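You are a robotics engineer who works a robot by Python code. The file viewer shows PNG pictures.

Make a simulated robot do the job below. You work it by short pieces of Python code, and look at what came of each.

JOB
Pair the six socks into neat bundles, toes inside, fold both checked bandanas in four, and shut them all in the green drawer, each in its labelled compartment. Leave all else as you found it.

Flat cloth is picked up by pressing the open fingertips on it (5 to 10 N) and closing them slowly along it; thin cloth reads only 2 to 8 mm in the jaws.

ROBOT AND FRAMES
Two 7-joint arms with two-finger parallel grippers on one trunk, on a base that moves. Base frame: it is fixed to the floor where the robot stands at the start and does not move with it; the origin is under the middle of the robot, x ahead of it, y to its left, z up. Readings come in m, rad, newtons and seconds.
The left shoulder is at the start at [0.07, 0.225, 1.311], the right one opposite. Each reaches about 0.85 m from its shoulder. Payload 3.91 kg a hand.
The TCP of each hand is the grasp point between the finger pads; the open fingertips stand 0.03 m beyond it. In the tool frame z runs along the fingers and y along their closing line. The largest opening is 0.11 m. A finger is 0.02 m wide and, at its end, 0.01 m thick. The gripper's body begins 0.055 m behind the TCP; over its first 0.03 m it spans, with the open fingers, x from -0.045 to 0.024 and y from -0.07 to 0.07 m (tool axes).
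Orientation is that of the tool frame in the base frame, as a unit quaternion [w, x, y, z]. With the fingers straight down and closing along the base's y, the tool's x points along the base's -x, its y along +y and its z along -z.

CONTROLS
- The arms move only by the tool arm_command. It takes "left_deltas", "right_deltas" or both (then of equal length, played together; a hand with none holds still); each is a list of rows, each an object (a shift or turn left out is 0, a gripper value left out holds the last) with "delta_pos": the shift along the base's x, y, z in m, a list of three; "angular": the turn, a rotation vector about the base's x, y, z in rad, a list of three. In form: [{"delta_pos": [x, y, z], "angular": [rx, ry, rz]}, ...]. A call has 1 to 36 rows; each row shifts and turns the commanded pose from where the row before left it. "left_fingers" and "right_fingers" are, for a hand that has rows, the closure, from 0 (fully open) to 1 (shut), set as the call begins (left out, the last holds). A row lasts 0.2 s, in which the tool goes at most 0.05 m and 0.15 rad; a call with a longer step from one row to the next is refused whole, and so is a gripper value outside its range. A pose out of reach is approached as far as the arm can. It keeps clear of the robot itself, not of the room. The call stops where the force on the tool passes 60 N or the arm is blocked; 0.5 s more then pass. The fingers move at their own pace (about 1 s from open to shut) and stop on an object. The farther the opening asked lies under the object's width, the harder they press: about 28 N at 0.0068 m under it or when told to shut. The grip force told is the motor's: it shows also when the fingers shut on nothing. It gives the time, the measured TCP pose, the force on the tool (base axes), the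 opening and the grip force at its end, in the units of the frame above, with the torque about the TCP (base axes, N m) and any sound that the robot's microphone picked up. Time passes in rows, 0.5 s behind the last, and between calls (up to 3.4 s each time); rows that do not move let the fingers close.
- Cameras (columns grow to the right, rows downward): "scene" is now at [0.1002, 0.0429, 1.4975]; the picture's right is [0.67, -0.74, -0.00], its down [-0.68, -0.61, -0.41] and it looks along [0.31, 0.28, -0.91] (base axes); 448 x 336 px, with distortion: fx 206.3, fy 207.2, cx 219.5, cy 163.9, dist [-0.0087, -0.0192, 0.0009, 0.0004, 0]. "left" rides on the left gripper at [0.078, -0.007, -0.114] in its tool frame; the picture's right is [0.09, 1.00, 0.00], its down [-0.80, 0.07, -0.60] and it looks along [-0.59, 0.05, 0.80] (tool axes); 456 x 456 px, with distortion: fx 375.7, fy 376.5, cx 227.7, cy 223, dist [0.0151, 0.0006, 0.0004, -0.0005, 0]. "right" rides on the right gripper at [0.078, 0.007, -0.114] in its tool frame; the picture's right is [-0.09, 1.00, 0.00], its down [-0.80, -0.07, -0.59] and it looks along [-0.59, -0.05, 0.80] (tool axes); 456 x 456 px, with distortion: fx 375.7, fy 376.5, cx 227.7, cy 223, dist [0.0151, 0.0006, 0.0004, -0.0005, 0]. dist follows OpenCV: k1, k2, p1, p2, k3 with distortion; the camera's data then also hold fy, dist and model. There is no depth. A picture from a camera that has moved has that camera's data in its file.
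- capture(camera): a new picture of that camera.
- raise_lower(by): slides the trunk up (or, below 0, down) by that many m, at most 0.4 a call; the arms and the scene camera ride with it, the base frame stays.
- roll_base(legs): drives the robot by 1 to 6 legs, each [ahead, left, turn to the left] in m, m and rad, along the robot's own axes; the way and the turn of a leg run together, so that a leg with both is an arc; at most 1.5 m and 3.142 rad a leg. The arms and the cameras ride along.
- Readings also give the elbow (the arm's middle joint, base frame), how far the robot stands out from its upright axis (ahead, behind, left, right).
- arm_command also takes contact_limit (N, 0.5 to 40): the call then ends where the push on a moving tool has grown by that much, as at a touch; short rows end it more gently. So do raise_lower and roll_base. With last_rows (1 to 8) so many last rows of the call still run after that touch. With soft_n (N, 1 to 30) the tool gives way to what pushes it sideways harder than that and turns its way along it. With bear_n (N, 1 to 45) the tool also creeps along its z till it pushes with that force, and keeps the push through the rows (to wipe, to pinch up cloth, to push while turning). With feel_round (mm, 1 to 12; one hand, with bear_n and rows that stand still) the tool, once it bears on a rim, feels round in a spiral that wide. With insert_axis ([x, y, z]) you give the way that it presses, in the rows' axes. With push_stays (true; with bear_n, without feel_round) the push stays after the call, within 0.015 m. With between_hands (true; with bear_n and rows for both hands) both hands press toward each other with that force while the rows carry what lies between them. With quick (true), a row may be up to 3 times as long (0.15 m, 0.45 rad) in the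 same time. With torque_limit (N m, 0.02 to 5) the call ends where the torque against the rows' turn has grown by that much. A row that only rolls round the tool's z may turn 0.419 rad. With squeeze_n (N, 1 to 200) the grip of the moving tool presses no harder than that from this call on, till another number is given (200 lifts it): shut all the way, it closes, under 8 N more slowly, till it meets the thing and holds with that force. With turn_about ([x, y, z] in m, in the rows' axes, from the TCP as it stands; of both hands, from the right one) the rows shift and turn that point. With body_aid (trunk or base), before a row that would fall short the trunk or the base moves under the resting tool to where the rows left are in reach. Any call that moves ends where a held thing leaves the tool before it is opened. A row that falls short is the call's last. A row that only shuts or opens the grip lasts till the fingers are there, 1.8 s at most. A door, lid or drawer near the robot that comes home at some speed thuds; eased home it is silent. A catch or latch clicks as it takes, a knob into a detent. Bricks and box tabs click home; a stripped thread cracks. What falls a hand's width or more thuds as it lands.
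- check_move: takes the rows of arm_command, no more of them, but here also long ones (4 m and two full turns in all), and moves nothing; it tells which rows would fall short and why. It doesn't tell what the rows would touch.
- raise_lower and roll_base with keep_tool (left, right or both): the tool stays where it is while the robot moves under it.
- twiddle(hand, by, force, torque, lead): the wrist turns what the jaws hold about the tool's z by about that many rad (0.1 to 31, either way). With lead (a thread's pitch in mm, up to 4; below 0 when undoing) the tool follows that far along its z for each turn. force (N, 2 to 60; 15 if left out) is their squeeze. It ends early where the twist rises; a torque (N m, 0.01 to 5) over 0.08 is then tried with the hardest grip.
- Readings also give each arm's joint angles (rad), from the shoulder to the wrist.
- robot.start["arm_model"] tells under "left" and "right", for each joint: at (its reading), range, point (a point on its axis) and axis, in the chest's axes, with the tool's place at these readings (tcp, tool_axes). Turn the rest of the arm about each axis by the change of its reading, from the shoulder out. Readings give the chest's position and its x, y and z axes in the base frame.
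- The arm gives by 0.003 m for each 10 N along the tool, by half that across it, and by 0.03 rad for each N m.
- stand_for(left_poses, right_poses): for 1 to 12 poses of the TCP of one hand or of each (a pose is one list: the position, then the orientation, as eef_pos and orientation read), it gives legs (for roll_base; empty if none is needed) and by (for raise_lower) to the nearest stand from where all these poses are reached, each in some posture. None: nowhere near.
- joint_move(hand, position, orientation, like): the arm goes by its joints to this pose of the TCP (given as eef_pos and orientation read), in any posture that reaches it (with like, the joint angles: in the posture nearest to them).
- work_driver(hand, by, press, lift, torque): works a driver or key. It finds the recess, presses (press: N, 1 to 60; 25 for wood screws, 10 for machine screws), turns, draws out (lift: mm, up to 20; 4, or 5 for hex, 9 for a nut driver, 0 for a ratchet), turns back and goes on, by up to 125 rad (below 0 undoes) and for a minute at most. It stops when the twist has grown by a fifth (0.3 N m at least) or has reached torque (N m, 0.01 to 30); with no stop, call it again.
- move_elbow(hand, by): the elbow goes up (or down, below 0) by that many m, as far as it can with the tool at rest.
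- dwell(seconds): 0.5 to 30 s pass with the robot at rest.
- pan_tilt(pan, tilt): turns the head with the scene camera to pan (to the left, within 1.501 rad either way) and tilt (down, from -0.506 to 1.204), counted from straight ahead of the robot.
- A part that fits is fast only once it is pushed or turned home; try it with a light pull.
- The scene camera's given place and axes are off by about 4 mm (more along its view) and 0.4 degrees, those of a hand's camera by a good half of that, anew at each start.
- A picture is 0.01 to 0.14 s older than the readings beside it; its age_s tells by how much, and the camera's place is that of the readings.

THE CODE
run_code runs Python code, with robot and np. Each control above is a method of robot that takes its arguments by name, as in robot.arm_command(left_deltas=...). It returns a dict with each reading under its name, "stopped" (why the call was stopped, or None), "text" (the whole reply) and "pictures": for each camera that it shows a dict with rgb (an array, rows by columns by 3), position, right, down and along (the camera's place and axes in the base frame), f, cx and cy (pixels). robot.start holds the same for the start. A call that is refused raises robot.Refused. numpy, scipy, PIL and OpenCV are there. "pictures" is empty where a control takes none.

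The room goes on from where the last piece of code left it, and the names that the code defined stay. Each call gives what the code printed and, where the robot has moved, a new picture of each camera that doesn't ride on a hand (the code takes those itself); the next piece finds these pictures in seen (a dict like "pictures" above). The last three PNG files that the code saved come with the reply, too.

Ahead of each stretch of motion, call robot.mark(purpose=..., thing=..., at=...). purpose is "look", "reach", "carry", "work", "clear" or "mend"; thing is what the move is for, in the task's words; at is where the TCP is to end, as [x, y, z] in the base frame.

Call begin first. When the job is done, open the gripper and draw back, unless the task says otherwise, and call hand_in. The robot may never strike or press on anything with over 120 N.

Request:
begin()

```text
The code runs in /workdir/runs/start0.
clock: 0.0
left_eef_pos: [0.3955, 0.4917, 0.8855]
left_orientation: [-0.001, 0.0, 1.0, -0.001]
left_ft_force: [0.0, 0.0, 0.0]
left_torque: [0.0, 0.0, 0.0]
left_opening: 0.11
left_grip_force: 0.1
left_joint angles: [0.12, 0.079, 0.71, 1.655, -0.079, -1.796, -0.637]
left_elbow: [0.121, 0.261, 1.016]
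right_eef_pos: [0.3049, 0.0438, 0.8462]
right_orientation: [-0.001, -0.001, 1.0, 0.001]
right_ft_force: [0.0, 0.0, 0.0]
right_torque: [0.0, 0.0, 0.0]
right_opening: 0.11
right_grip_force: 0.1
right_joint angles: [0.944, 0.134, -1.606, 1.607, -1.463, -0.625, 3.018]
right_elbow: [0.313, -0.245, 1.134]
trunk travel left (down, up): [-0.806, 0.134]
robot x, y, heading: [-0.0037, -0.0002, -0.003]
stands out: [0.45, 0.26, 0.56, 0.3]
chest position: [0.0042, 0.002, 1.3104]
chest axes: [[1.0, 0.0, -0.0032], [0.0, 1.0, -0.0016], [0.0032, 0.0016, 1.0]]
head pan, tilt: [0.731, 1.14]
at 0 s; pictures: scene
```

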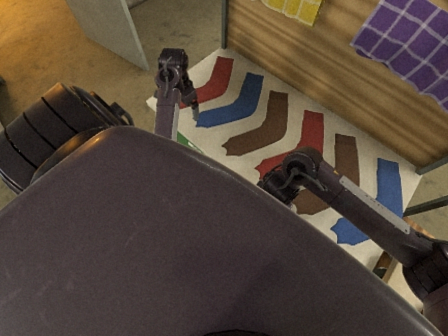

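```python
from PIL import Image
import cv2, json
print(robot.start.keys())
print(robot.start['arm_model'])
def save(p,name,scale=2):
    im=Image.fromarray(p['rgb'])
    im=im.resize((im.width*scale,im.height*scale),Image.LANCZOS)
    im.save(name)
P={}
for c in ['scene','left','right']:
    r=robot.capture(camera=c)
    p=r['pictures'][c]; P[c]=p
    print({k:v for k,v in p.items() if k!='rgb'})
    save(p,c+'.png',3 if c=='scene' else 2)
```

```text
dict_keys(['stopped', 'text', 'clock', 'left_eef_pos', 'left_orientation', 'left_ft_force', 'left_torque', 'left_opening', 'left_grip_force', 'left_joint angles', 'left_elbow', 'right_eef_pos', 'right_orientation', 'right_ft_force', 'right_torque', 'right_opening', 'right_grip_force', 'right_joint angles', 'right_elbow', 'trunk travel left (down, up)', 'robot x, y, heading', 'stands out', 'chest position', 'chest axes', 'head pan, tilt', 'pictures', 'arm_model'])
{'left': {'at': [0.11973, 0.07837, 0.71017, 1.65544, -0.07802, -1.79612, -0.63739], 'range': [[-1.15192, 2.96706], [-0.40143, 2.56563], [-2.56563, 2.56563], [0.03491, 2.51327], [-1.46608, 1.46608], [-2.00713, 2.00713], [-3.00197, 3.00197]], 'point': [[0.0658, 0.153, 0.0006], [0.0658, 0.223, 0.0008], [0.0768, 0.2301, -0.0883], [0.1174, 0.2599, -0.2931], [0.33, 0.4452, -0.2477], [0.3887, 0.4887, -0.2306], [0.389, 0.4887, -0.2856]], 'axis': [[0.0, -1.0, -0.0016], [0.9925, -0.0002, 0.1226], [-0.1223, -0.0798, 0.9893], [0.6544, -0.7559, 0.0199], [-0.1849, -0.1344, 0.9735], [0.5952, -0.8036, 0.0021], [-0.0055, -0.0014, 1.0]], 'slides': [False, False, False, False, False, False, False], 'tcp': [0.3897, 0.4889, -0.4206], 'tool_axes': [[-1.0, -0.0001, -0.0055], [-0.0001, 1.0, 0.0014], [0.0055, 0.0014, -1.0]]}, 'right': {'at': [0.9444, 0.13387, -1.60518, 1.60762, -1.46206,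 -0.62535, 3.01785], 'range': [[-1.15192, 2.96706], [-0.40143, 2.56563], [-2.56563, 2.56563], [0.03491, 2.51327], [-1.46608, 1.46608], [-2.00713, 2.00713], [-3.00197, 3.00197]], 'point': [[0.0658, -0.157, 0.0002], [0.0658, -0.227, 0.0001], [0.1382, -0.239, -0.052], [0.309, -0.247, -0.1756], [0.3418, 0.0346, -0.2109], [0.2985, 0.0402, -0.2719], [0.2988, 0.0405, -0.3269]], 'axis': [[0.0, -1.0, -0.0016], [-0.5836, 0.0013, -0.812], [0.8048, -0.1326, -0.5786], [0.587, 0.0329, 0.8089], [0.8075, -0.0961, -0.582], [0.122, 0.9925, 0.0054], [0.0047, 0.0048, -1.0]], 'slides': [False, False, False, False, False, False, False], 'tcp': [0.2994, 0.0412, -0.4619], 'tool_axes': [[-1.0, -0.0014, -0.0047], [-0.0014, 1.0, 0.0048], [0.0047, 0.0048, -1.0]]}}
{'position': array([0.1002, 0.0429, 1.4975]), 'right': array([ 0.6673, -0.7448, -0.001 ]), 'down': array([-0.6782, -0.6071, -0.4141]), 'along': array([ 0.3078,  0.277 , -0.9103]), 'f': 206.3, 'cx': 219.5, 'cy': 163.9, 'fy': 207.2, 'dist': array([-0.0087, -0.0192,  0.0009,  0.0004,  0.    ]), 'model': 'radial', 'age_s': 0.111}
{'position': array([0.3176, 0.4855, 0.9993]), 'right': array([-0.0876,  0.9961, -0.0027]), 'down': array([0.8014, 0.072 , 0.5938]), 'along': array([ 0.5917,  0.0499, -0.8046]), 'f': 375.7, 'cx': 227.7, 'cy': 223.0, 'fy': 376.5, 'dist': array([ 0.0151,  0.0006,  0.0004, -0.0005,  0.    ]), 'model': 'radial', 'age_s': 0.106}
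{'position': array([0.2275, 0.0507, 0.9606]), 'right': array([8.690e-02, 9.962e-01, 6.000e-04]), 'down': array([ 0.802 , -0.0704,  0.5932]), 'along': array([ 0.591 , -0.051 , -0.8051]), 'f': 375.7, 'cx': 227.7, 'cy': 223.0, 'fy': 376.5, 'dist': array([ 0.0151,  0.0006,  0.0004, -0.0005,  0.    ]), 'model': 'radial', 'age_s': 0.114}
at 0 s; pictures: scene.png, left.png, right.png
```

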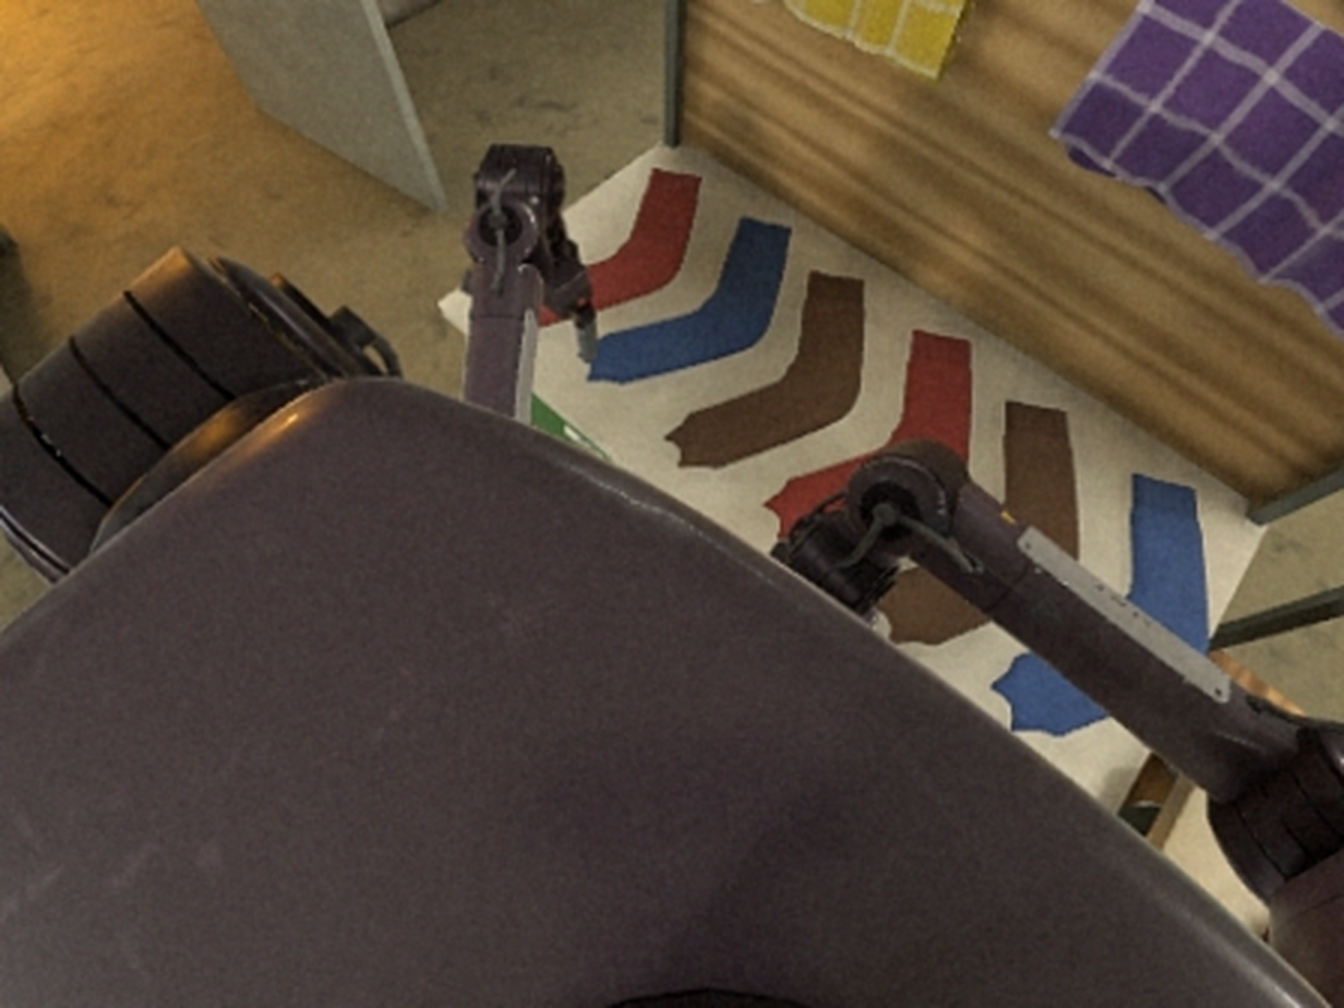

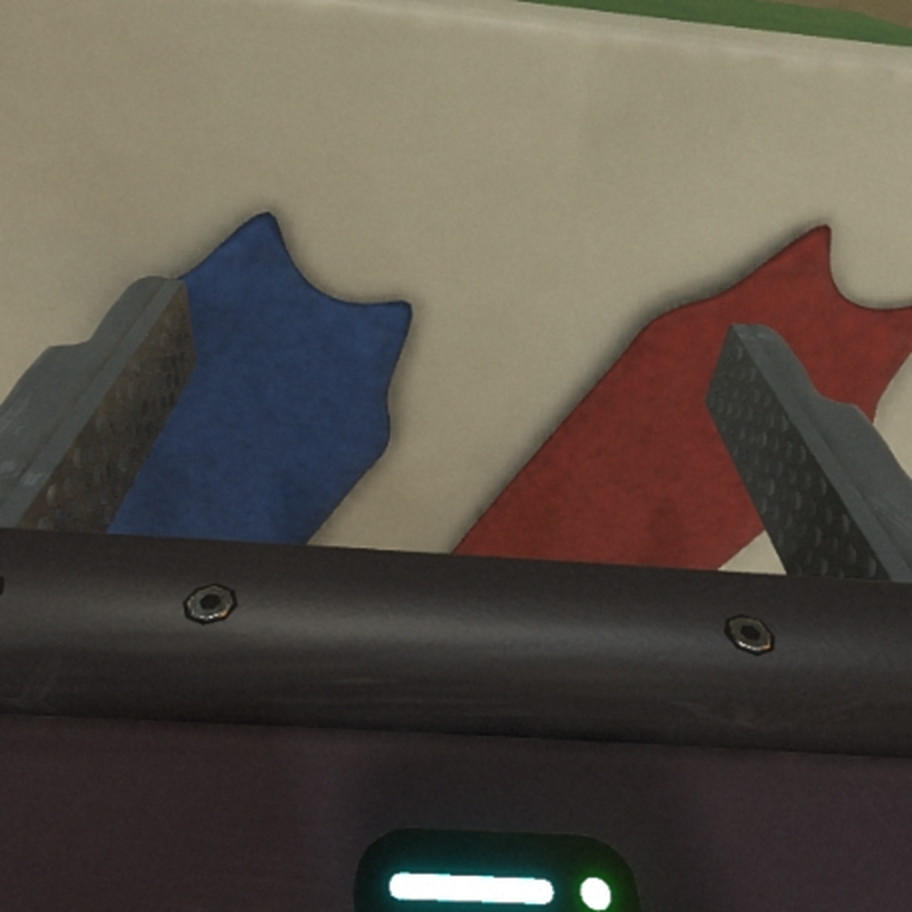

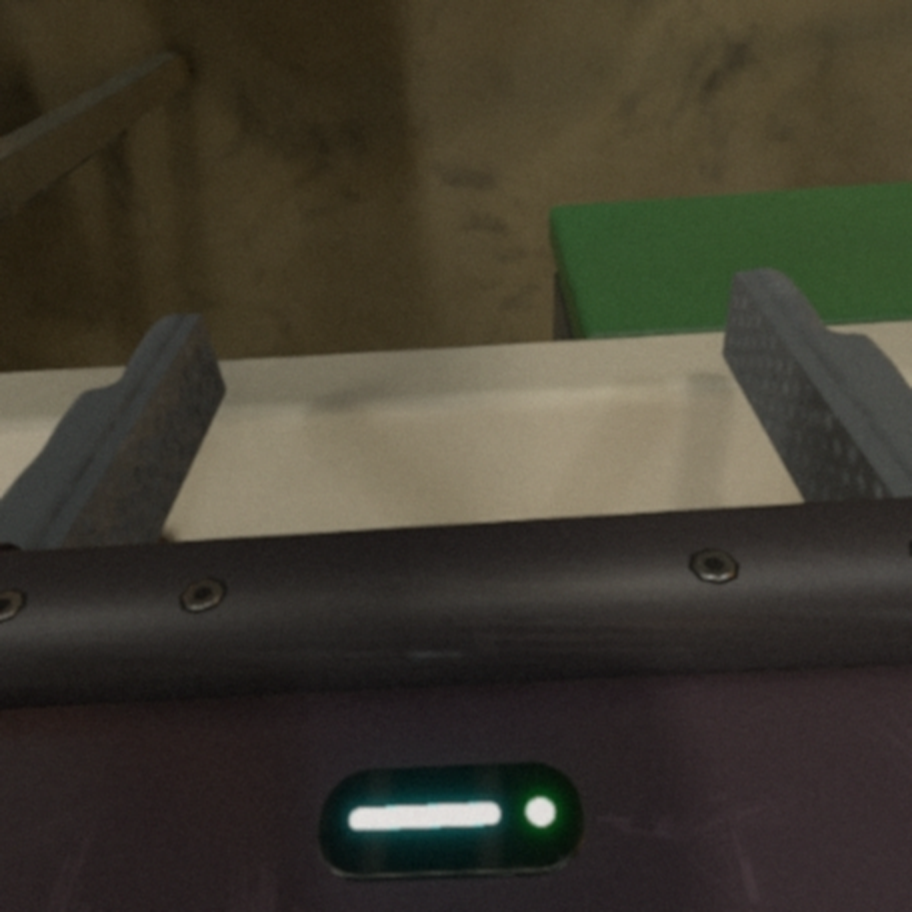

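```python
def ray(p,u,v):
    K=np.array([[p['f'],0,p['cx']],[0,p.get('fy',p['f']),p['cy']],[0,0,1]])
    n=cv2.undistortPoints(np.array([[[u,v]]],float),K,np.array(p['dist']))[0,0]
    d=n[0]*np.array(p['right'])+n[1]*np.array(p['down'])+np.array(p['along'])
    return np.array(p['position']),d/np.linalg.norm(d)
def hit(p,u,v,val,ax=2):
    o,d=ray(p,u,v); t=(val-o[ax])/d[ax]; return o+t*d
def proj(p,X):
    X=np.atleast_2d(np.array(X,float))-np.array(p['position'])
    c=np.stack([X@np.array(p['right']),X@np.array(p['down']),X@np.array(p['along'])],1)
    K=np.array([[p['f'],0,p['cx']],[0,p.get('fy',p['f']),p['cy']],[0,0,1]])
    uv,_=cv2.projectPoints(c,np.zeros(3),np.zeros(3),K,np.array(p['dist']))
    return uv[:,0]
def tri(obs):
    A=np.zeros((3,3));b=np.zeros(3);rs=[]
    for p,u,v in obs:
        o,d=ray(p,u,v);M=np.eye(3)-np.outer(d,d);A+=M;b+=M@o;rs.append((M,o))
    X=np.linalg.solve(A,b)
    return X,[float(np.linalg.norm(M@(X-o))) for M,o in rs]
P0=dict(P)
print(tri([(P0['scene'],588/3,380/3),(P0['left'],268/2,213/2)]))
print(tri([(P0['scene'],588/3,380/3),(P0['left'],410/2,303/2)]))
robot.mark(purpose='look',thing='bandanas and bench',at=[0.3955,0.4917,0.8855])
r=robot.pan_tilt(pan=0.25,tilt=0.5)
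p=robot.capture(camera='scene')['pictures']['scene'];S1=p
print({k:v for k,v in p.items() if k!='rgb'})
save(p,'scene.png',3)
```

```text
(array([0.39593113, 0.43938992, 0.79372422]), [0.0019813236015246353, 0.0019813236015246804])
(array([0.43531131, 0.47767956, 0.73260665]), [0.010525786298062487, 0.010525786298062572])
{'position': array([0.1443, 0.0252, 1.5482]), 'right': array([ 2.47e-01, -9.69e-01,  7.00e-04]), 'down': array([-0.4661, -0.1194, -0.8767]), 'along': array([ 0.8496,  0.2162, -0.4811]), 'f': 206.3, 'cx': 219.5, 'cy': 163.9, 'fy': 207.2, 'dist': array([-0.0087, -0.0192,  0.0009,  0.0004,  0.    ]), 'model': 'radial', 'age_s': 0.112}
at 1 s; pictures: scene, scene.png
```

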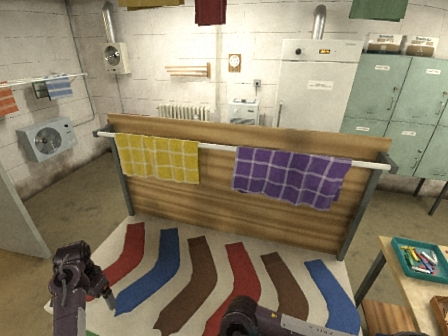

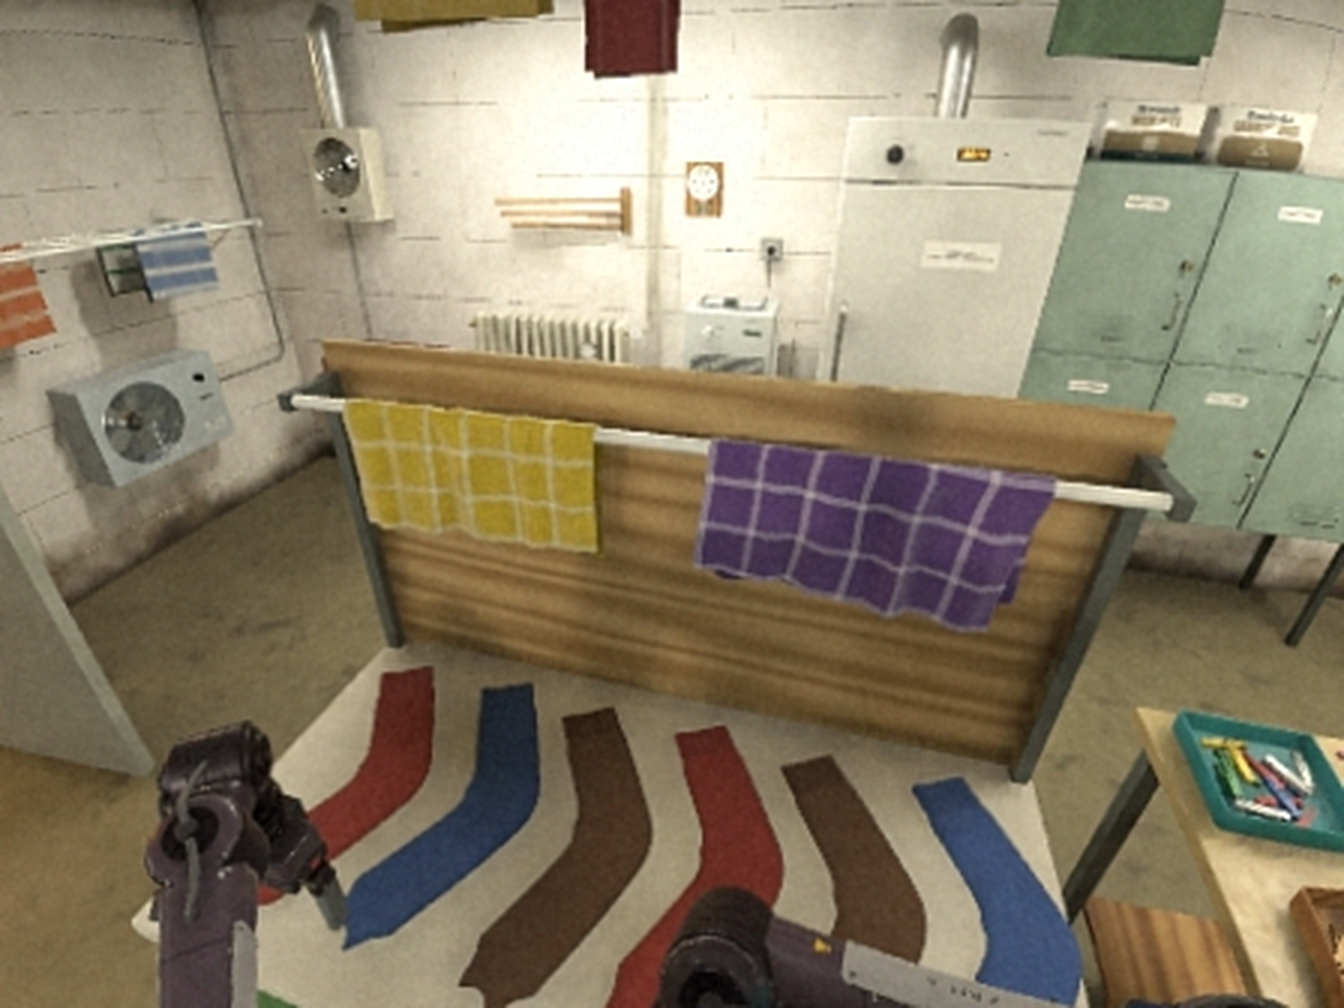

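```python
def ortho(p,z,xr=(0.2,1.0),yr=(-0.5,0.8),res=0.001):
    # image: up = +x, left = +y
    xs=np.arange(xr[1],xr[0],-res); ys=np.arange(yr[1],yr[0],-res)
    Y,X=np.meshgrid(ys,xs)
    pts=np.stack([X.ravel(),Y.ravel(),np.full(X.size,z)],1)
    d=pts-np.array(p['position'])
    c=np.stack([d@np.array(p['right']),d@np.array(p['down']),d@np.array(p['along'])],1)
    ok=c[:,2]>0.01
    x=c[:,0]/np.maximum(c[:,2],0.01);y=c[:,1]/np.maximum(c[:,2],0.01)
    k1,k2,p1,p2,k3=p['dist'];r2=x*x+y*y
    ok&=r2<2.5
    f=1+k1*r2+k2*r2*r2
    xd=x*f+2*p1*x*y+p2*(r2+2*x*x); yd=y*f+p1*(r2+2*y*y)+2*p2*x*y
    u=(p['f']*xd+p['cx']);v=(p.get('fy',p['f'])*yd+p['cy'])
    u[~ok]=-10;v[~ok]=-10
    return cv2.remap(p['rgb'],u.reshape(X.shape).astype(np.float32),v.reshape(X.shape).astype(np.float32),cv2.INTER_CUBIC)
def grid(im,xr,yr,res,step=0.05):
    im=im.copy()
    for x in np.arange(np.ceil(xr[0]/step-1e-6)*step,xr[1],step):
        r=int(round((xr[1]-x)/res)); ov=im.copy(); cv2.line(ov,(0,r),(im.shape[1],r),(255,255,255),1); im=cv2.addWeighted(ov,0.3,im,0.7,0)
        cv2.putText(im,'%.2f'%x,(2,r-2),cv2.FONT_HERSHEY_SIMPLEX,0.4,(0,255,255),1)
    for y in np.arange(np.ceil(yr[0]/step-1e-6)*step,yr[1],step):
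        c=int(round((yr[1]-y)/res)); ov=im.copy(); cv2.line(ov,(c,0),(c,im.shape[0]),(255,255,255),1); im=cv2.addWeighted(ov,0.3,im,0.7,0)
        cv2.putText(im,'%.2f'%y,(c+2,12),cv2.FONT_HERSHEY_SIMPLEX,0.4,(0,255,255),1)
    return im
def show(p,z,name,xr=(0.2,1.0),yr=(-0.5,0.8),res=0.001,step=0.05):
    Image.fromarray(grid(ortho(p,z,xr,yr,res),xr,yr,res,step)).save(name)
print(tri([(S1,344/3,948/3),(P0['left'],268/2,213/2)]))
print(tri([(S1,344/3,948/3),(P0['scene'],588/3,380/3),(P0['left'],268/2,213/2)]))
for a,b in [((1017,781),(1258,523)),((393,647),(671,146)),((383,673),(653,169)),((432,667),(701,177)),((912,786),(1134,474)),((963,778),(1196,488)),((695,567),(1052,133)),((598,553),(938,79)),((131,920),(438,305))]:
    print(a,tri([(S1,a[0]/3,a[1]/3),(P0['scene'],b[0]/3,b[1]/3)]))
show(P0['scene'],0.79,'a.png');show(S1,0.79,'b.png')
im=np.maximum(ortho(P0['left'],0.79),ortho(P0['right'],0.79))
Image.fromarray(grid(im,(0.2,1.0),(-0.5,0.8),0.001)).save('c.png')
```

```text
(array([0.39127583, 0.44064819, 0.79801101]), [0.0008985642406931829, 0.0008985642406932672])
(array([0.39355221, 0.43985022, 0.79636378]), [0.0030689000612548925, 0.0037731271959749657, 0.0007513357765527909])
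(1017, 781) (array([ 0.72653683, -0.28389427,  0.87608911]), [0.003423170168353395, 0.0034231701683532043])
(393, 647) (array([0.74492338, 0.60003158, 0.87475318]), [0.003795203418398234, 0.00379520341839819])
(383, 673) (array([0.72957065, 0.62050972, 0.83152026]), [0.0011409786800345614, 0.0011409786800346672])
(432, 667) (array([0.72774947, 0.5243196 , 0.86964383]), [0.0013821336948941405, 0.0013821336948940295])
(912, 786) (array([ 0.72018501, -0.16447108,  0.83925182]), [0.0006477493576392729, 0.0006477493576392522])
(963, 778) (array([ 0.71857574, -0.21637967,  0.87467853]), [0.0006770158584930666, 0.0006770158584931172])
(695, 567) (array([0.68362788, 0.12128873, 1.15591923]), [0.0004961599067737572, 0.0004961599067738215])
(598, 553) (array([0.69186802, 0.23448854, 1.14913033]), [0.0009260660077630041, 0.0009260660077629368])
(131, 920) (array([0.33922705, 0.68089691, 0.81146159]), [0.0023619672623709865, 0.0023619672623710225])
at 1 s; pictures: a.png, b.png, c.png
```

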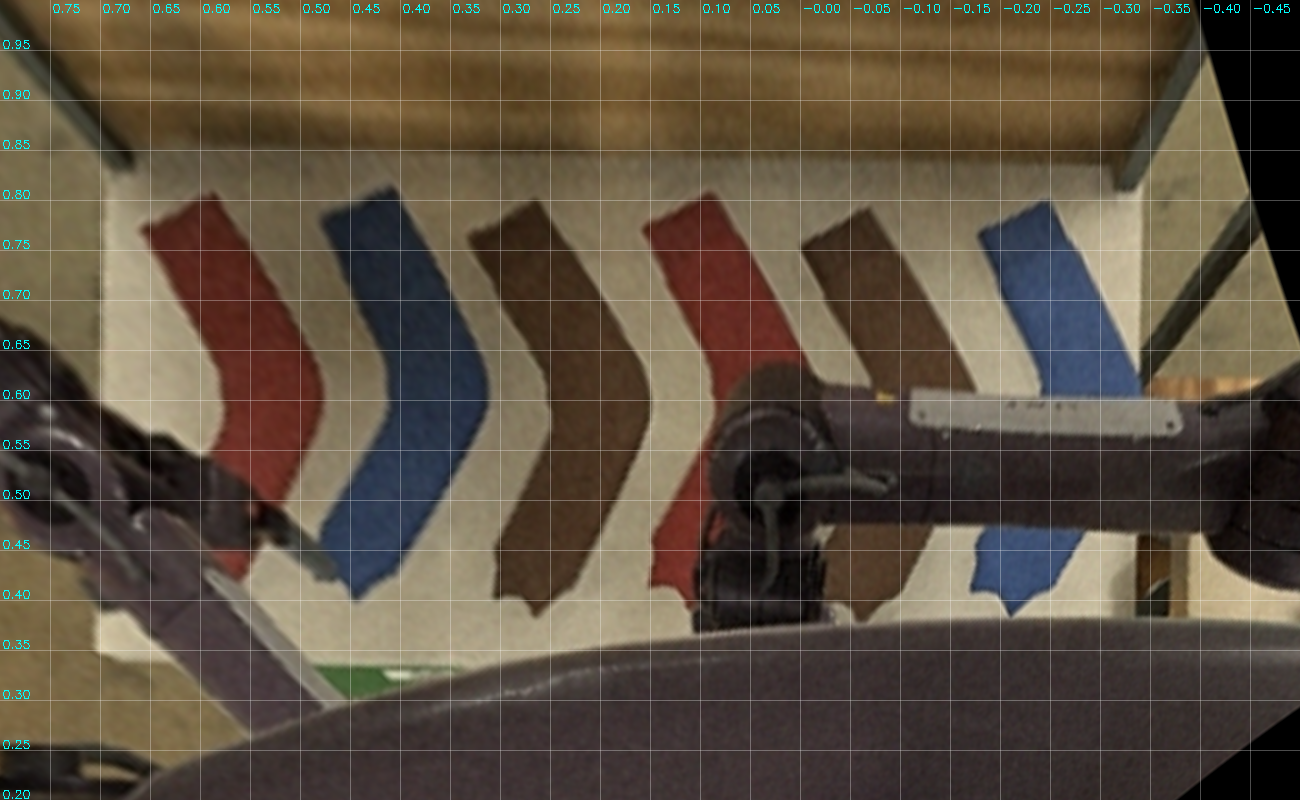

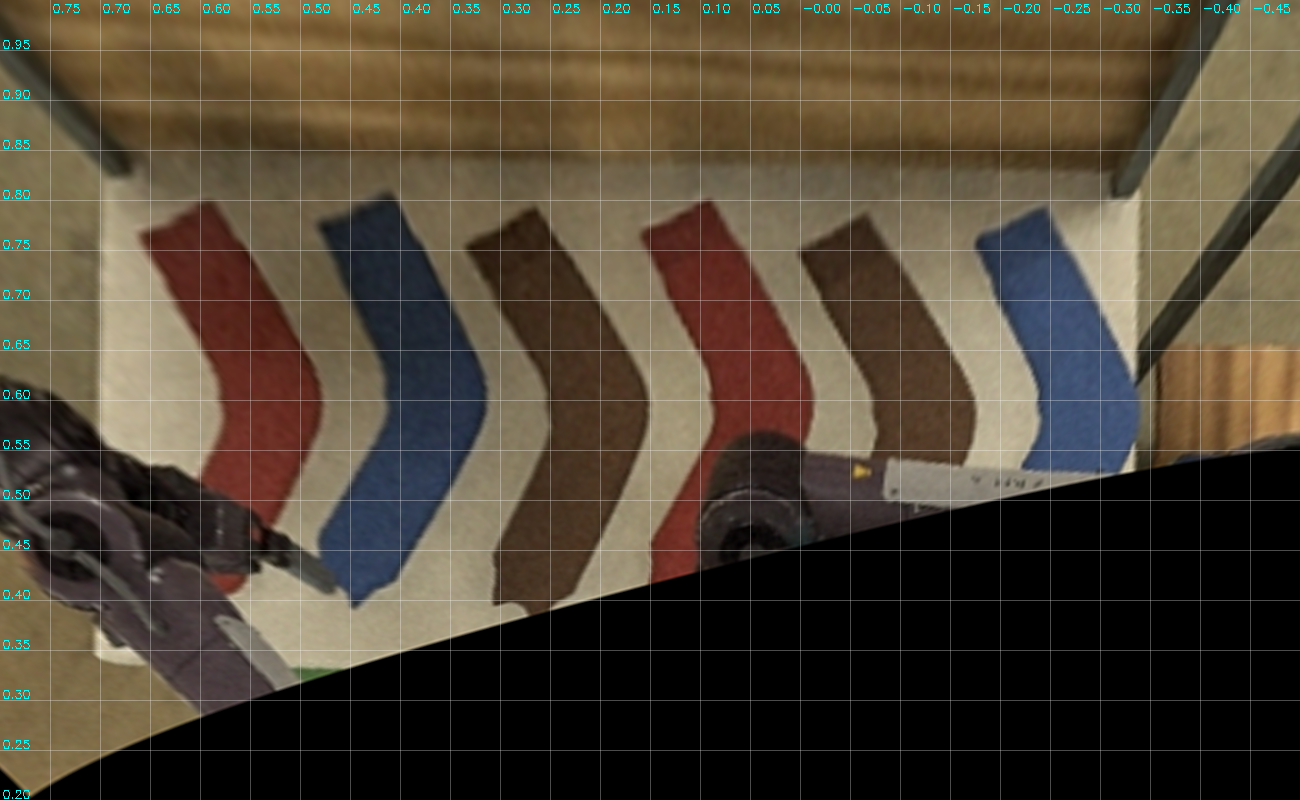

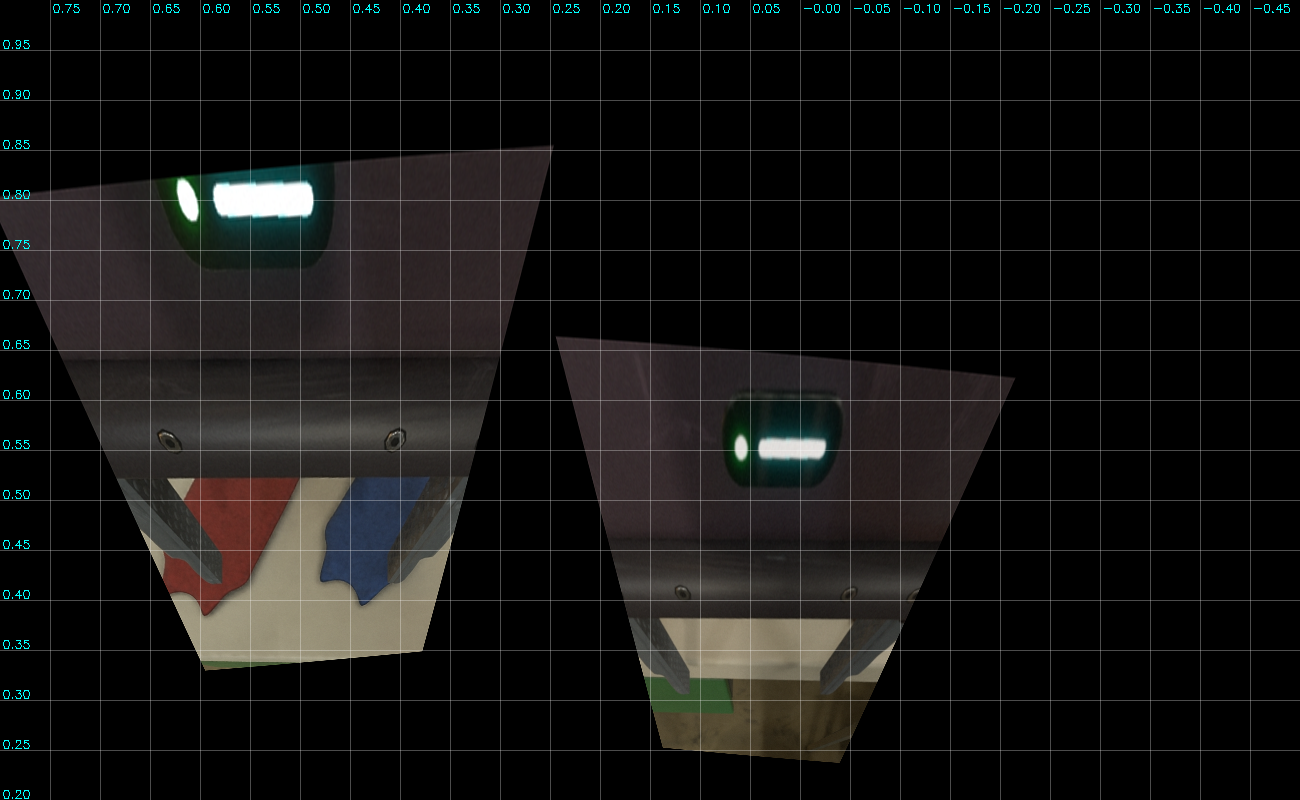

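```python
from scipy.spatial.transform import Rotation as Rot, Slerp
from scipy.optimize import least_squares
def q2R(q): return Rot.from_quat([q[1],q[2],q[3],q[0]]).as_matrix()
def R2q(R):
    x,y,z,w=Rot.from_matrix(R).as_quat(); return [float(w),float(x),float(y),float(z)]
R0=np.array([[-1,0,0],[0,1,0],[0,0,-1.]])
def Rz(a): return Rot.from_rotvec([0,0,np.radians(a)]).as_matrix()
def Rax(ax,a):
    ax=np.array(ax,float); return Rot.from_rotvec(ax/np.linalg.norm(ax)*np.radians(a)).as_matrix()
def Rt(yaw,lean=0,roll=0):
    # yaw about vertical; lean about the closing axis (+: fingers point away from the camera side); roll about tool x
    return Rz(yaw)@R0@Rax([0,1,0],-lean)@Rax([1,0,0],roll)
print(Rt(0,30)[:,2])
AM=robot.start['arm_model']
def fk(h,q):
    m=AM[h]; R=np.eye(3); t=np.zeros(3); pts=[]
    for i in range(7):
        p=np.array(m['point'][i]); a=np.array(m['axis'][i]); a=a/np.linalg.norm(a)
        pts.append(R@p+t)
        Ri=Rot.from_rotvec(a*(q[i]-m['at'][i])).as_matrix()
        t=R@(p-Ri@p)+t; R=R@Ri
    return R@np.array(m['tcp'])+t, R@np.array(m['tool_axes']).T, np.array(pts)
def pose(p,R): return [float(v) for v in p]+R2q(R)
for y in [-0.2,0.05,0.3,0.6]:
  for x in [0.76,0.80,0.86]:
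    try:
        r=robot.stand_for(left_poses=[pose([x,y,0.825],Rt(-60))])
        print(x,y,r['text'])
    except Exception as e: print(e)
im=ortho(P0['right'],0.0,(0.2,1.0),(-0.7,0.6))
im=np.clip((im/255.)**0.6*300,0,255).astype(np.uint8)
Image.fromarray(grid(im,(0.2,1.0),(-0.7,0.6),0.001,0.1)).save('a.png')
```

```text
[ 0.5        0.        -0.8660254]
0.76 -0.2 legs: [[0.15, -0.075, 0.0], [0.0, 0.0, -0.524]]
by: -0.2
0.8 -0.2 legs: [[0.15, 0.0, 0.0], [0.0, 0.0, -1.047]]
by: -0.1
0.86 -0.2 legs: [[0.15, -0.075, 0.0], [0.0, 0.0, -1.047]]
by: -0.2
0.76 0.05 legs: [[0.225, 0.0, 0.0]]
by: -0.1
0.8 0.05 legs: [[0.225, 0.0, 0.0], [0.0, 0.0, -0.262]]
by: -0.1
0.86 0.05 legs: [[0.3, 0.075, 0.0], [0.0, 0.0, -0.262]]
by: -0.1
0.76 0.3 legs: [[0.225, 0.0, 0.0]]
by: -0.1
0.8 0.3 legs: [[0.3, 0.075, 0.0]]
by: 0.0
0.86 0.3 legs: [[0.3, 0.075, 0.0]]
by: -0.1
0.76 0.6 legs: [[0.3, 0.075, 0.0]]
by: -0.1
0.8 0.6 legs: [[0.3, 0.15, 0.0]]
by: -0.1
0.86 0.6 legs: [[0.3, 0.225, 0.0]]
by: -0.2
at 1 s; pictures: scene, a.png
```

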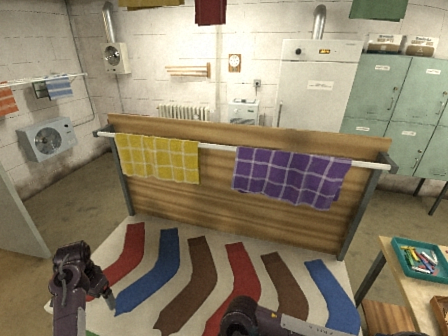

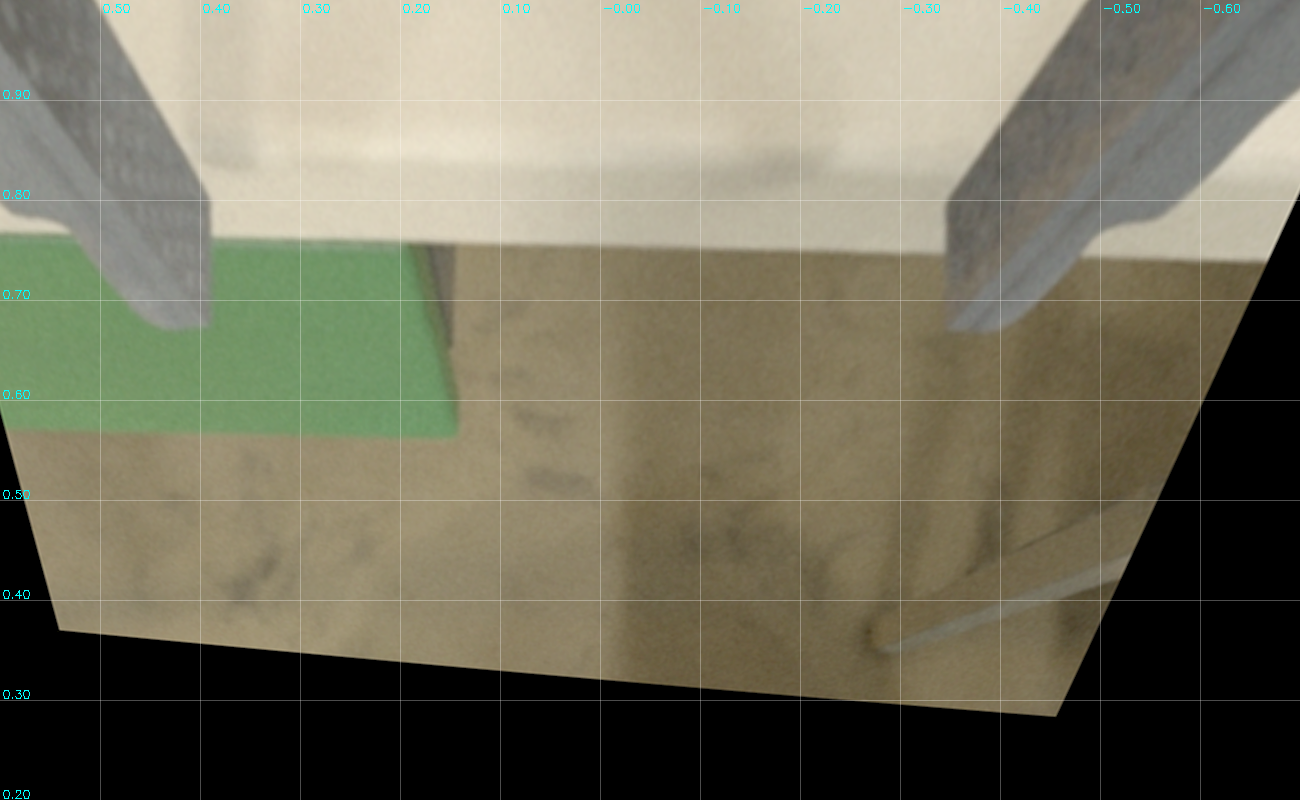

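```python
def crop(p,box,name,s=6):
    im=Image.fromarray(p['rgb']).crop(box); im=im.resize((im.width*s,im.height*s),Image.BICUBIC); im.save(name)
def c3(u): return (u+0.5)/3-0.5
print('posts',hit(S1,c3(1019),c3(781),0.795),hit(S1,c3(395),c3(647),0.795))
for y in [-0.31,-0.32,-0.33]:
    print('R',hit(S1,c3(1178),c3(503),y,1),hit(S1,c3(1148),c3(462),y,1))
for y in [0.66,0.67,0.68]:
    print('L',hit(S1,c3(288),c3(401),y,1),hit(S1,c3(330),c3(375),y,1))
for x in [0.68,0.70,0.72]:
    print(x)
    for n,(u,v) in dict(yTL=(346,400),yTR=(596,423),yBL=(372,527),yBR=(598,553),pTL=(712,438),pTR=(1056,479),pBL=(695,567),pBR=(988,630),pBR2=(1012,602)).items():
        print(n,hit(S1,c3(u),c3(v),x,0).round(3))
crop(S1,(85,105,225,200),'a.png',8);crop(S1,(220,125,410,225),'b.png',7)
```

```text
posts [ 0.80072716 -0.3195904   0.795     ] [0.82017242 0.67343131 0.795     ]
R [ 0.72234288 -0.31        1.27644165] [ 0.79401678 -0.31        1.28351696]
R [ 0.7395876 -0.32       1.2683343] [ 0.81339974 -0.32        1.27562069]
R [ 0.75683231 -0.33        1.26022695] [ 0.8327827  -0.33        1.26772442]
L [0.74020942 0.66       1.27646242] [0.81957926 0.66       1.28495969]
L [0.74959678 0.67       1.27218174] [0.83021693 0.67       1.28081287]
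L [0.75898413 0.68       1.26790106] [0.8408546  0.68       1.27666605]
0.68
yTL [0.68  0.516 1.312]
yTR [0.68  0.226 1.314]
yBL [0.68  0.525 1.148]
yBR [0.68  0.232 1.159]
pTL [0.68  0.11  1.311]
pTR [ 0.68  -0.188  1.306]
pBL [0.68  0.122 1.16 ]
pBR [ 0.68  -0.174  1.136]
pBR2 [ 0.68  -0.187  1.174]
0.7
yTL [0.7   0.534 1.303]
yTR [0.7   0.234 1.306]
yBL [0.7   0.544 1.133]
yBR [0.7   0.24  1.145]
pTL [0.7   0.113 1.302]
pTR [ 0.7   -0.196  1.297]
pBL [0.7   0.126 1.145]
pBR [ 0.7   -0.182  1.121]
pBR2 [ 0.7   -0.195  1.16 ]
0.72
yTL [0.72  0.553 1.294]
yTR [0.72  0.241 1.297]
yBL [0.72  0.562 1.118]
yBR [0.72  0.247 1.13 ]
pTL [0.72  0.116 1.293]
pTR [ 0.72  -0.204  1.288]
pBL [0.72  0.129 1.131]
pBR [ 0.72  -0.189  1.106]
pBR2 [ 0.72  -0.202  1.146]
at 1 s; pictures: a.png, b.png
```

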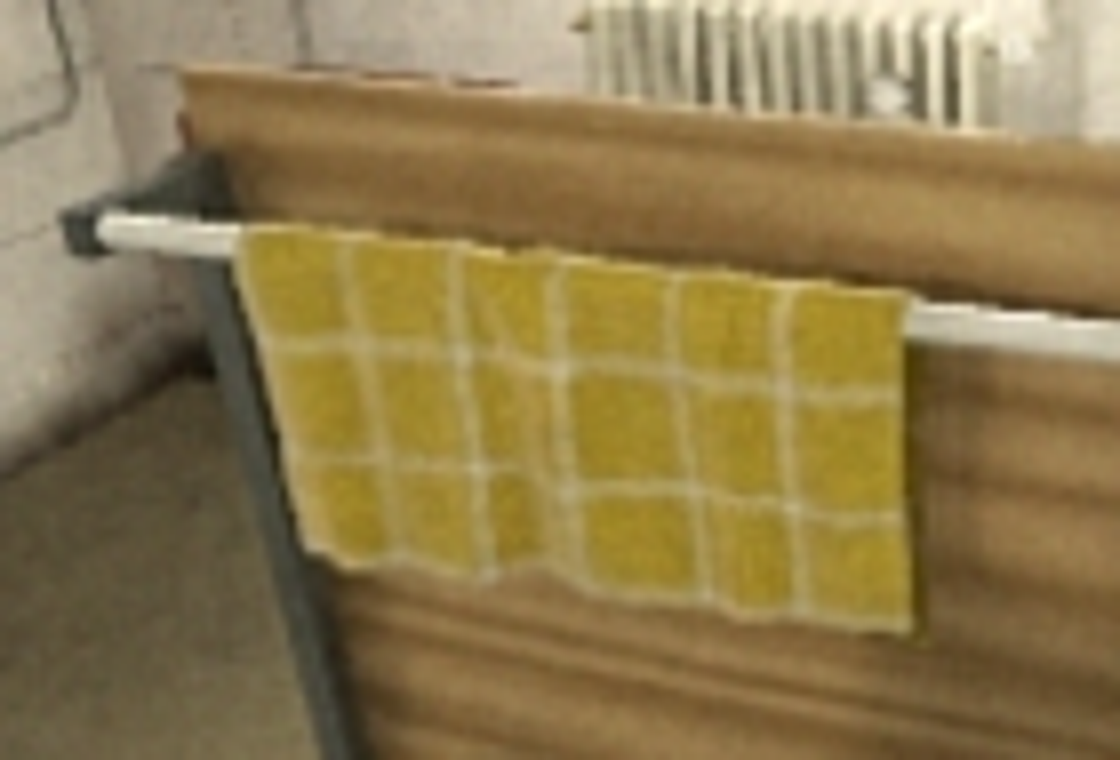

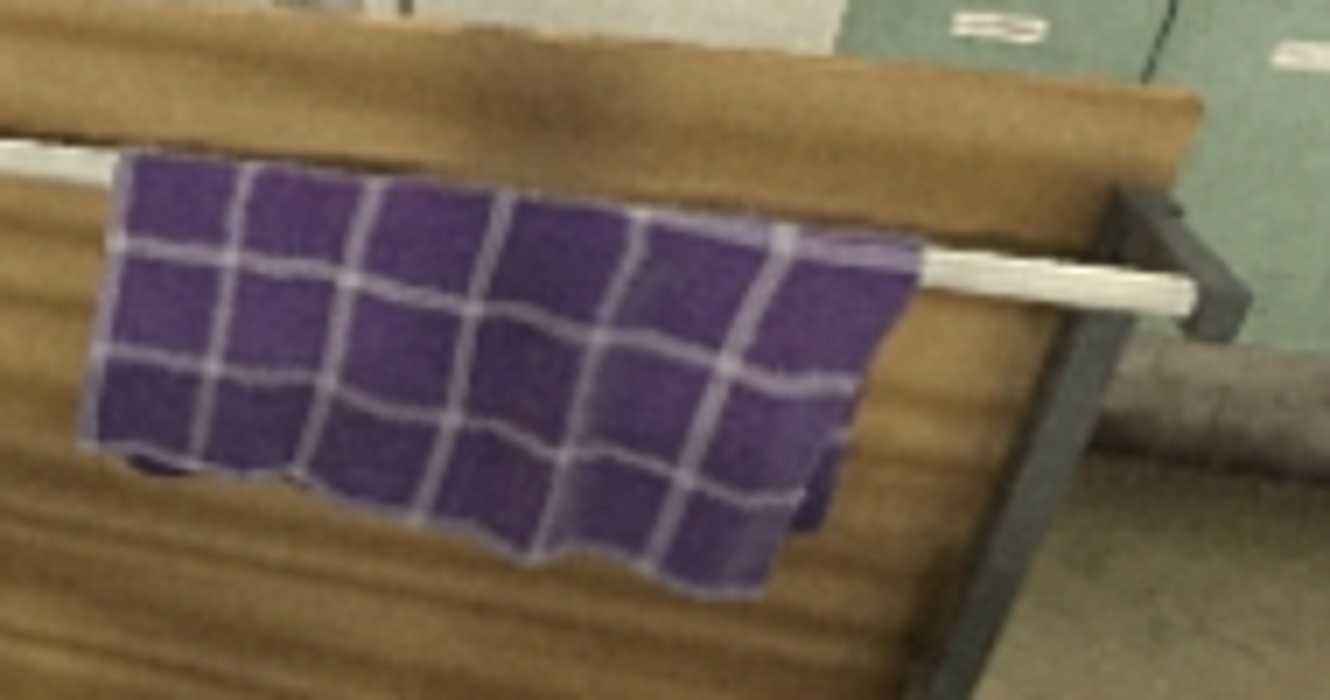

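```python
ST=dict(robot.start)
def upd(r):
    for k,v in r.items():
        if k not in('pictures',): ST[k]=v
    return r
def cur(h): return np.array(ST[h+'_eef_pos'],float), q2R(ST[h+'_orientation'])
def brief(r=None):
    if r is not None and r.get('stopped'): print('STOPPED:',r['stopped'])
    if r is not None:
        for l in r['text'].split('\n'):
            if not l.startswith(('left_','right_','clock','trunk travel','robot x','stands out','chest','head pan')): print('  >',l)
    for h in('left','right'):
        p,R=cur(h)
        print(h,p.round(4),'z',R[:,2].round(2),'y',R[:,1].round(2),'F',np.round(ST[h+'_ft_force'],1),'open',ST[h+'_opening'],'gf',ST[h+'_grip_force'],'q',np.round(ST[h+'_joint angles'],2),'elb',ST[h+'_elbow'])
    print('base',ST['robot x, y, heading'],'chest',ST['chest position'],'out',ST['stands out'],'t',ST['clock'])
def mkrows(W,v=0.2,w=0.6,sm=0.4,minrows=1,hold=0):
    # W: hand -> list of (pos,R) waypoints (None keeps the last); smooth, both hands in step
    hs=list(W);K=max(len(W[h]) for h in hs);Q={}
    for h in hs:
        p,R=cur(h);L=[(p,R)]
        for i in range(K):
            a=W[h][i] if i<len(W[h]) else (None,None)
            L.append((L[-1][0] if a[0] is None else np.array(a[0],float),L[-1][1] if a[1] is None else a[1]))
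        Q[h]=L
    vs=v if hasattr(v,'__len__') else [v]*K
    d=[max([1e-3]+[max(np.linalg.norm(Q[h][i+1][0]-Q[h][i][0])/vs[i],Rot.from_matrix(Q[h][i+1][1]@Q[h][i][1].T).magnitude()/w) for h in hs]) for i in range(K)]
    T=np.concatenate([[0],np.cumsum(d)])
    n=max(minrows,int(np.ceil((T[-1]+sm)/0.2)));T=T*(n*0.2-sm)/T[-1]
    out={};ab={}
    for h in hs:
        PP=np.array([a[0] for a in Q[h]]);sl=Slerp(T,Rot.from_matrix([a[1] for a in Q[h]]))
        ps=[];Rs=[]
        for k in range(n+1):
            tt=np.clip(k*0.2-np.linspace(0,sm,9),0,T[-1])
            ps.append(np.array([np.interp(tt,T,PP[:,j]).mean() for j in range(3)]));Rs.append(sl(tt).mean())
        out[h+'_deltas']=[{'delta_pos':(ps[k+1]-ps[k]).tolist(),'angular':(Rs[k+1]*Rs[k].inv()).as_rotvec().tolist()} for k in range(n)]+[{'delta_pos':[0,0,0]}]*hold
        ab[h]=[(p,R.as_matrix()) for p,R in zip(ps,Rs)]
    return out,ab
def chk(W,**k):
    rows,ab=mkrows(W,**k); r=robot.check_move(**rows); print(len(list(rows.values())[0]),'rows:',r['text']); return r
def clo(op): return float(np.clip(1-op/0.11,0,1))
def go(W,v=0.2,w=0.6,sm=0.4,minrows=1,hold=0,op={},quiet=False,**kw):
    rows,ab=mkrows(W,v,w,sm,minrows,hold)
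    for h,o in op.items(): kw[h+'_fingers']=clo(o)
    r=upd(robot.arm_command(**rows,**kw))
    if not quiet or r.get('stopped'): brief(r)
    return r
def cap(c,name=None,s=2):
    p=robot.capture(camera=c)['pictures'][c]
    if name: save(p,name,s)
    return p
def chest_of(bx,by,hd,z): return np.array([bx,by,z])+Rz(hd)@np.array([0.008,0.002,0]),Rz(hd)
def chest_now(): return np.array(ST['chest position']),np.array(ST['chest axes']).T
def ik(h,p,R,ch,q0,wreg=0.01):
    c,C=ch;pl=C.T@(np.array(p)-c);Rl=C.T@R
    lo,hi=np.array(AM[h]['range']).T
    def f(q):
        a,b,_=fk(h,q)
        return np.concatenate([(a-pl)*5,Rot.from_matrix(b@Rl.T).as_rotvec(),wreg*(q-q0)])
    s=least_squares(f,np.clip(q0,lo+1e-3,hi-1e-3),bounds=(lo,hi))
    a,b,pts=fk(h,s.x)
    return s.x,np.linalg.norm(a-pl),np.degrees(Rot.from_matrix(b@Rl.T).magnitude()),pts@C.T+c
ch=chest_of(0.12,0.0,0,1.21)
qL=np.array(ST['left_joint angles']);qR=np.array(ST['right_joint angles'])
np.set_printoptions(suppress=True,precision=4,linewidth=170)
for h,p,R,q in [('left',[0.755,0.105,0.825],Rt(-62),qL),('right',[0.435,0.11,0.825],Rt(62),qR),('right',[0.435,0.11,0.825],Rt(62),np.array([0.12,0.08,-0.7,1.6,0.08,-1.8,0.6])),('right',[0.435,0.11,0.825],Rt(62),np.array([0.12,0.08,0.7,1.6,0.08,1.8,0.6]))]:
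    s=ik(h,p,R,ch,q);print(h,s[0].round(2),round(s[1],4),round(s[2],1),s[3][3].round(3))
chk({'right':[([0.32,0.06,0.93],Rt(62))]})
```

```text
left [ 0.72 -0.13 -0.12  0.94 -0.2  -1.67 -0.71] 0.0 0.0 [0.404 0.183 1.   ]
right [ 1.27 -0.12 -1.71  1.56 -1.47 -0.29  2.16] 0.0 0.0 [ 0.476 -0.171  1.121]
right [ 0.04 -0.17 -0.85  1.74 -0.26 -1.91  0.02] 0.0 0.0 [ 0.218 -0.159  0.918]
right [-0.07 -0.4   0.45  0.03 -1.47  1.26  3.  ] 0.1805 84.0 [ 0.193 -0.115  0.93 ]
12 rows: every row is in reach
at 1 s; pictures: scene
```

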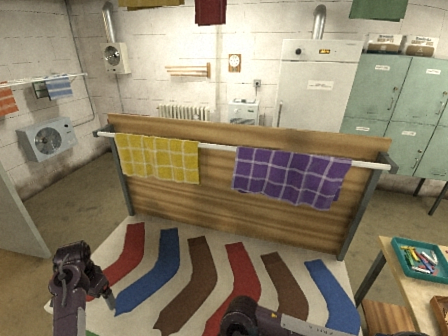

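```python
robot.mark(purpose='reach',thing='red sock (middle of the table)',at=[0.31,-0.04,1.02])
W={'right':[([0.31,-0.04,1.02],Rt(62))],'left':[([0.48,0.36,1.02],Rt(-62))]}
chk(W)
r=go(W,op={'left':0.06,'right':0.06})
upd(robot.pan_tilt(pan=0.15,tilt=0.78))
A=cap('right','a.png');B=cap('left','b.png');S2=cap('scene','c.png',3)
print(S2['position'])
```

```text
12 rows: left hand would fall short: row 8, 9, 10, 11, 12 (row 8: joint 6 at its end (1 is at the shoulder); short by 0.019 m and 0.087 rad; another posture of the arm reaches the last pose; with body_aid the robot looks for a place from which the rows are in reach)
  > left hand out of reach, approached as far as the arm can: row 8 (row 8: joint 6 at its end (1 is at the shoulder); short by 0.019 m and 0.087 rad)
  > left joints allow a turn about the tool's z of: [1.92, -0.349]
  > right joints allow a turn about the tool's z of: [0.349, -5.934]
left [0.4452 0.4093 0.967 ] z [ 0.  0. -1.] y [0.62 0.79 0.  ] F [ 1.   0.7 -1.4] open 0.0603 gf 0.1 q [ 0.2   0.06  0.48  1.82 -0.09 -2.02 -1.07] elb [0.146, 0.253, 1.021]
right [ 0.3069 -0.0156  0.969 ] z [ 0.  0. -1.] y [-0.69  0.73  0.  ] F [-0.4  0.8 -0.5] open 0.0603 gf 0.1 q [ 1.56  0.28 -1.84  2.09 -1.33 -0.14  2.61] elb [0.364, -0.288, 1.303]
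base [-0.0037, -0.0002, -0.003] chest [0.0046, 0.0013, 1.3099] out [0.5, 0.26, 0.47, 0.35] t 4.3
[0.1371 0.0138 1.5231]
at 6 s; pictures: scene, a.png, b.png, c.png
```

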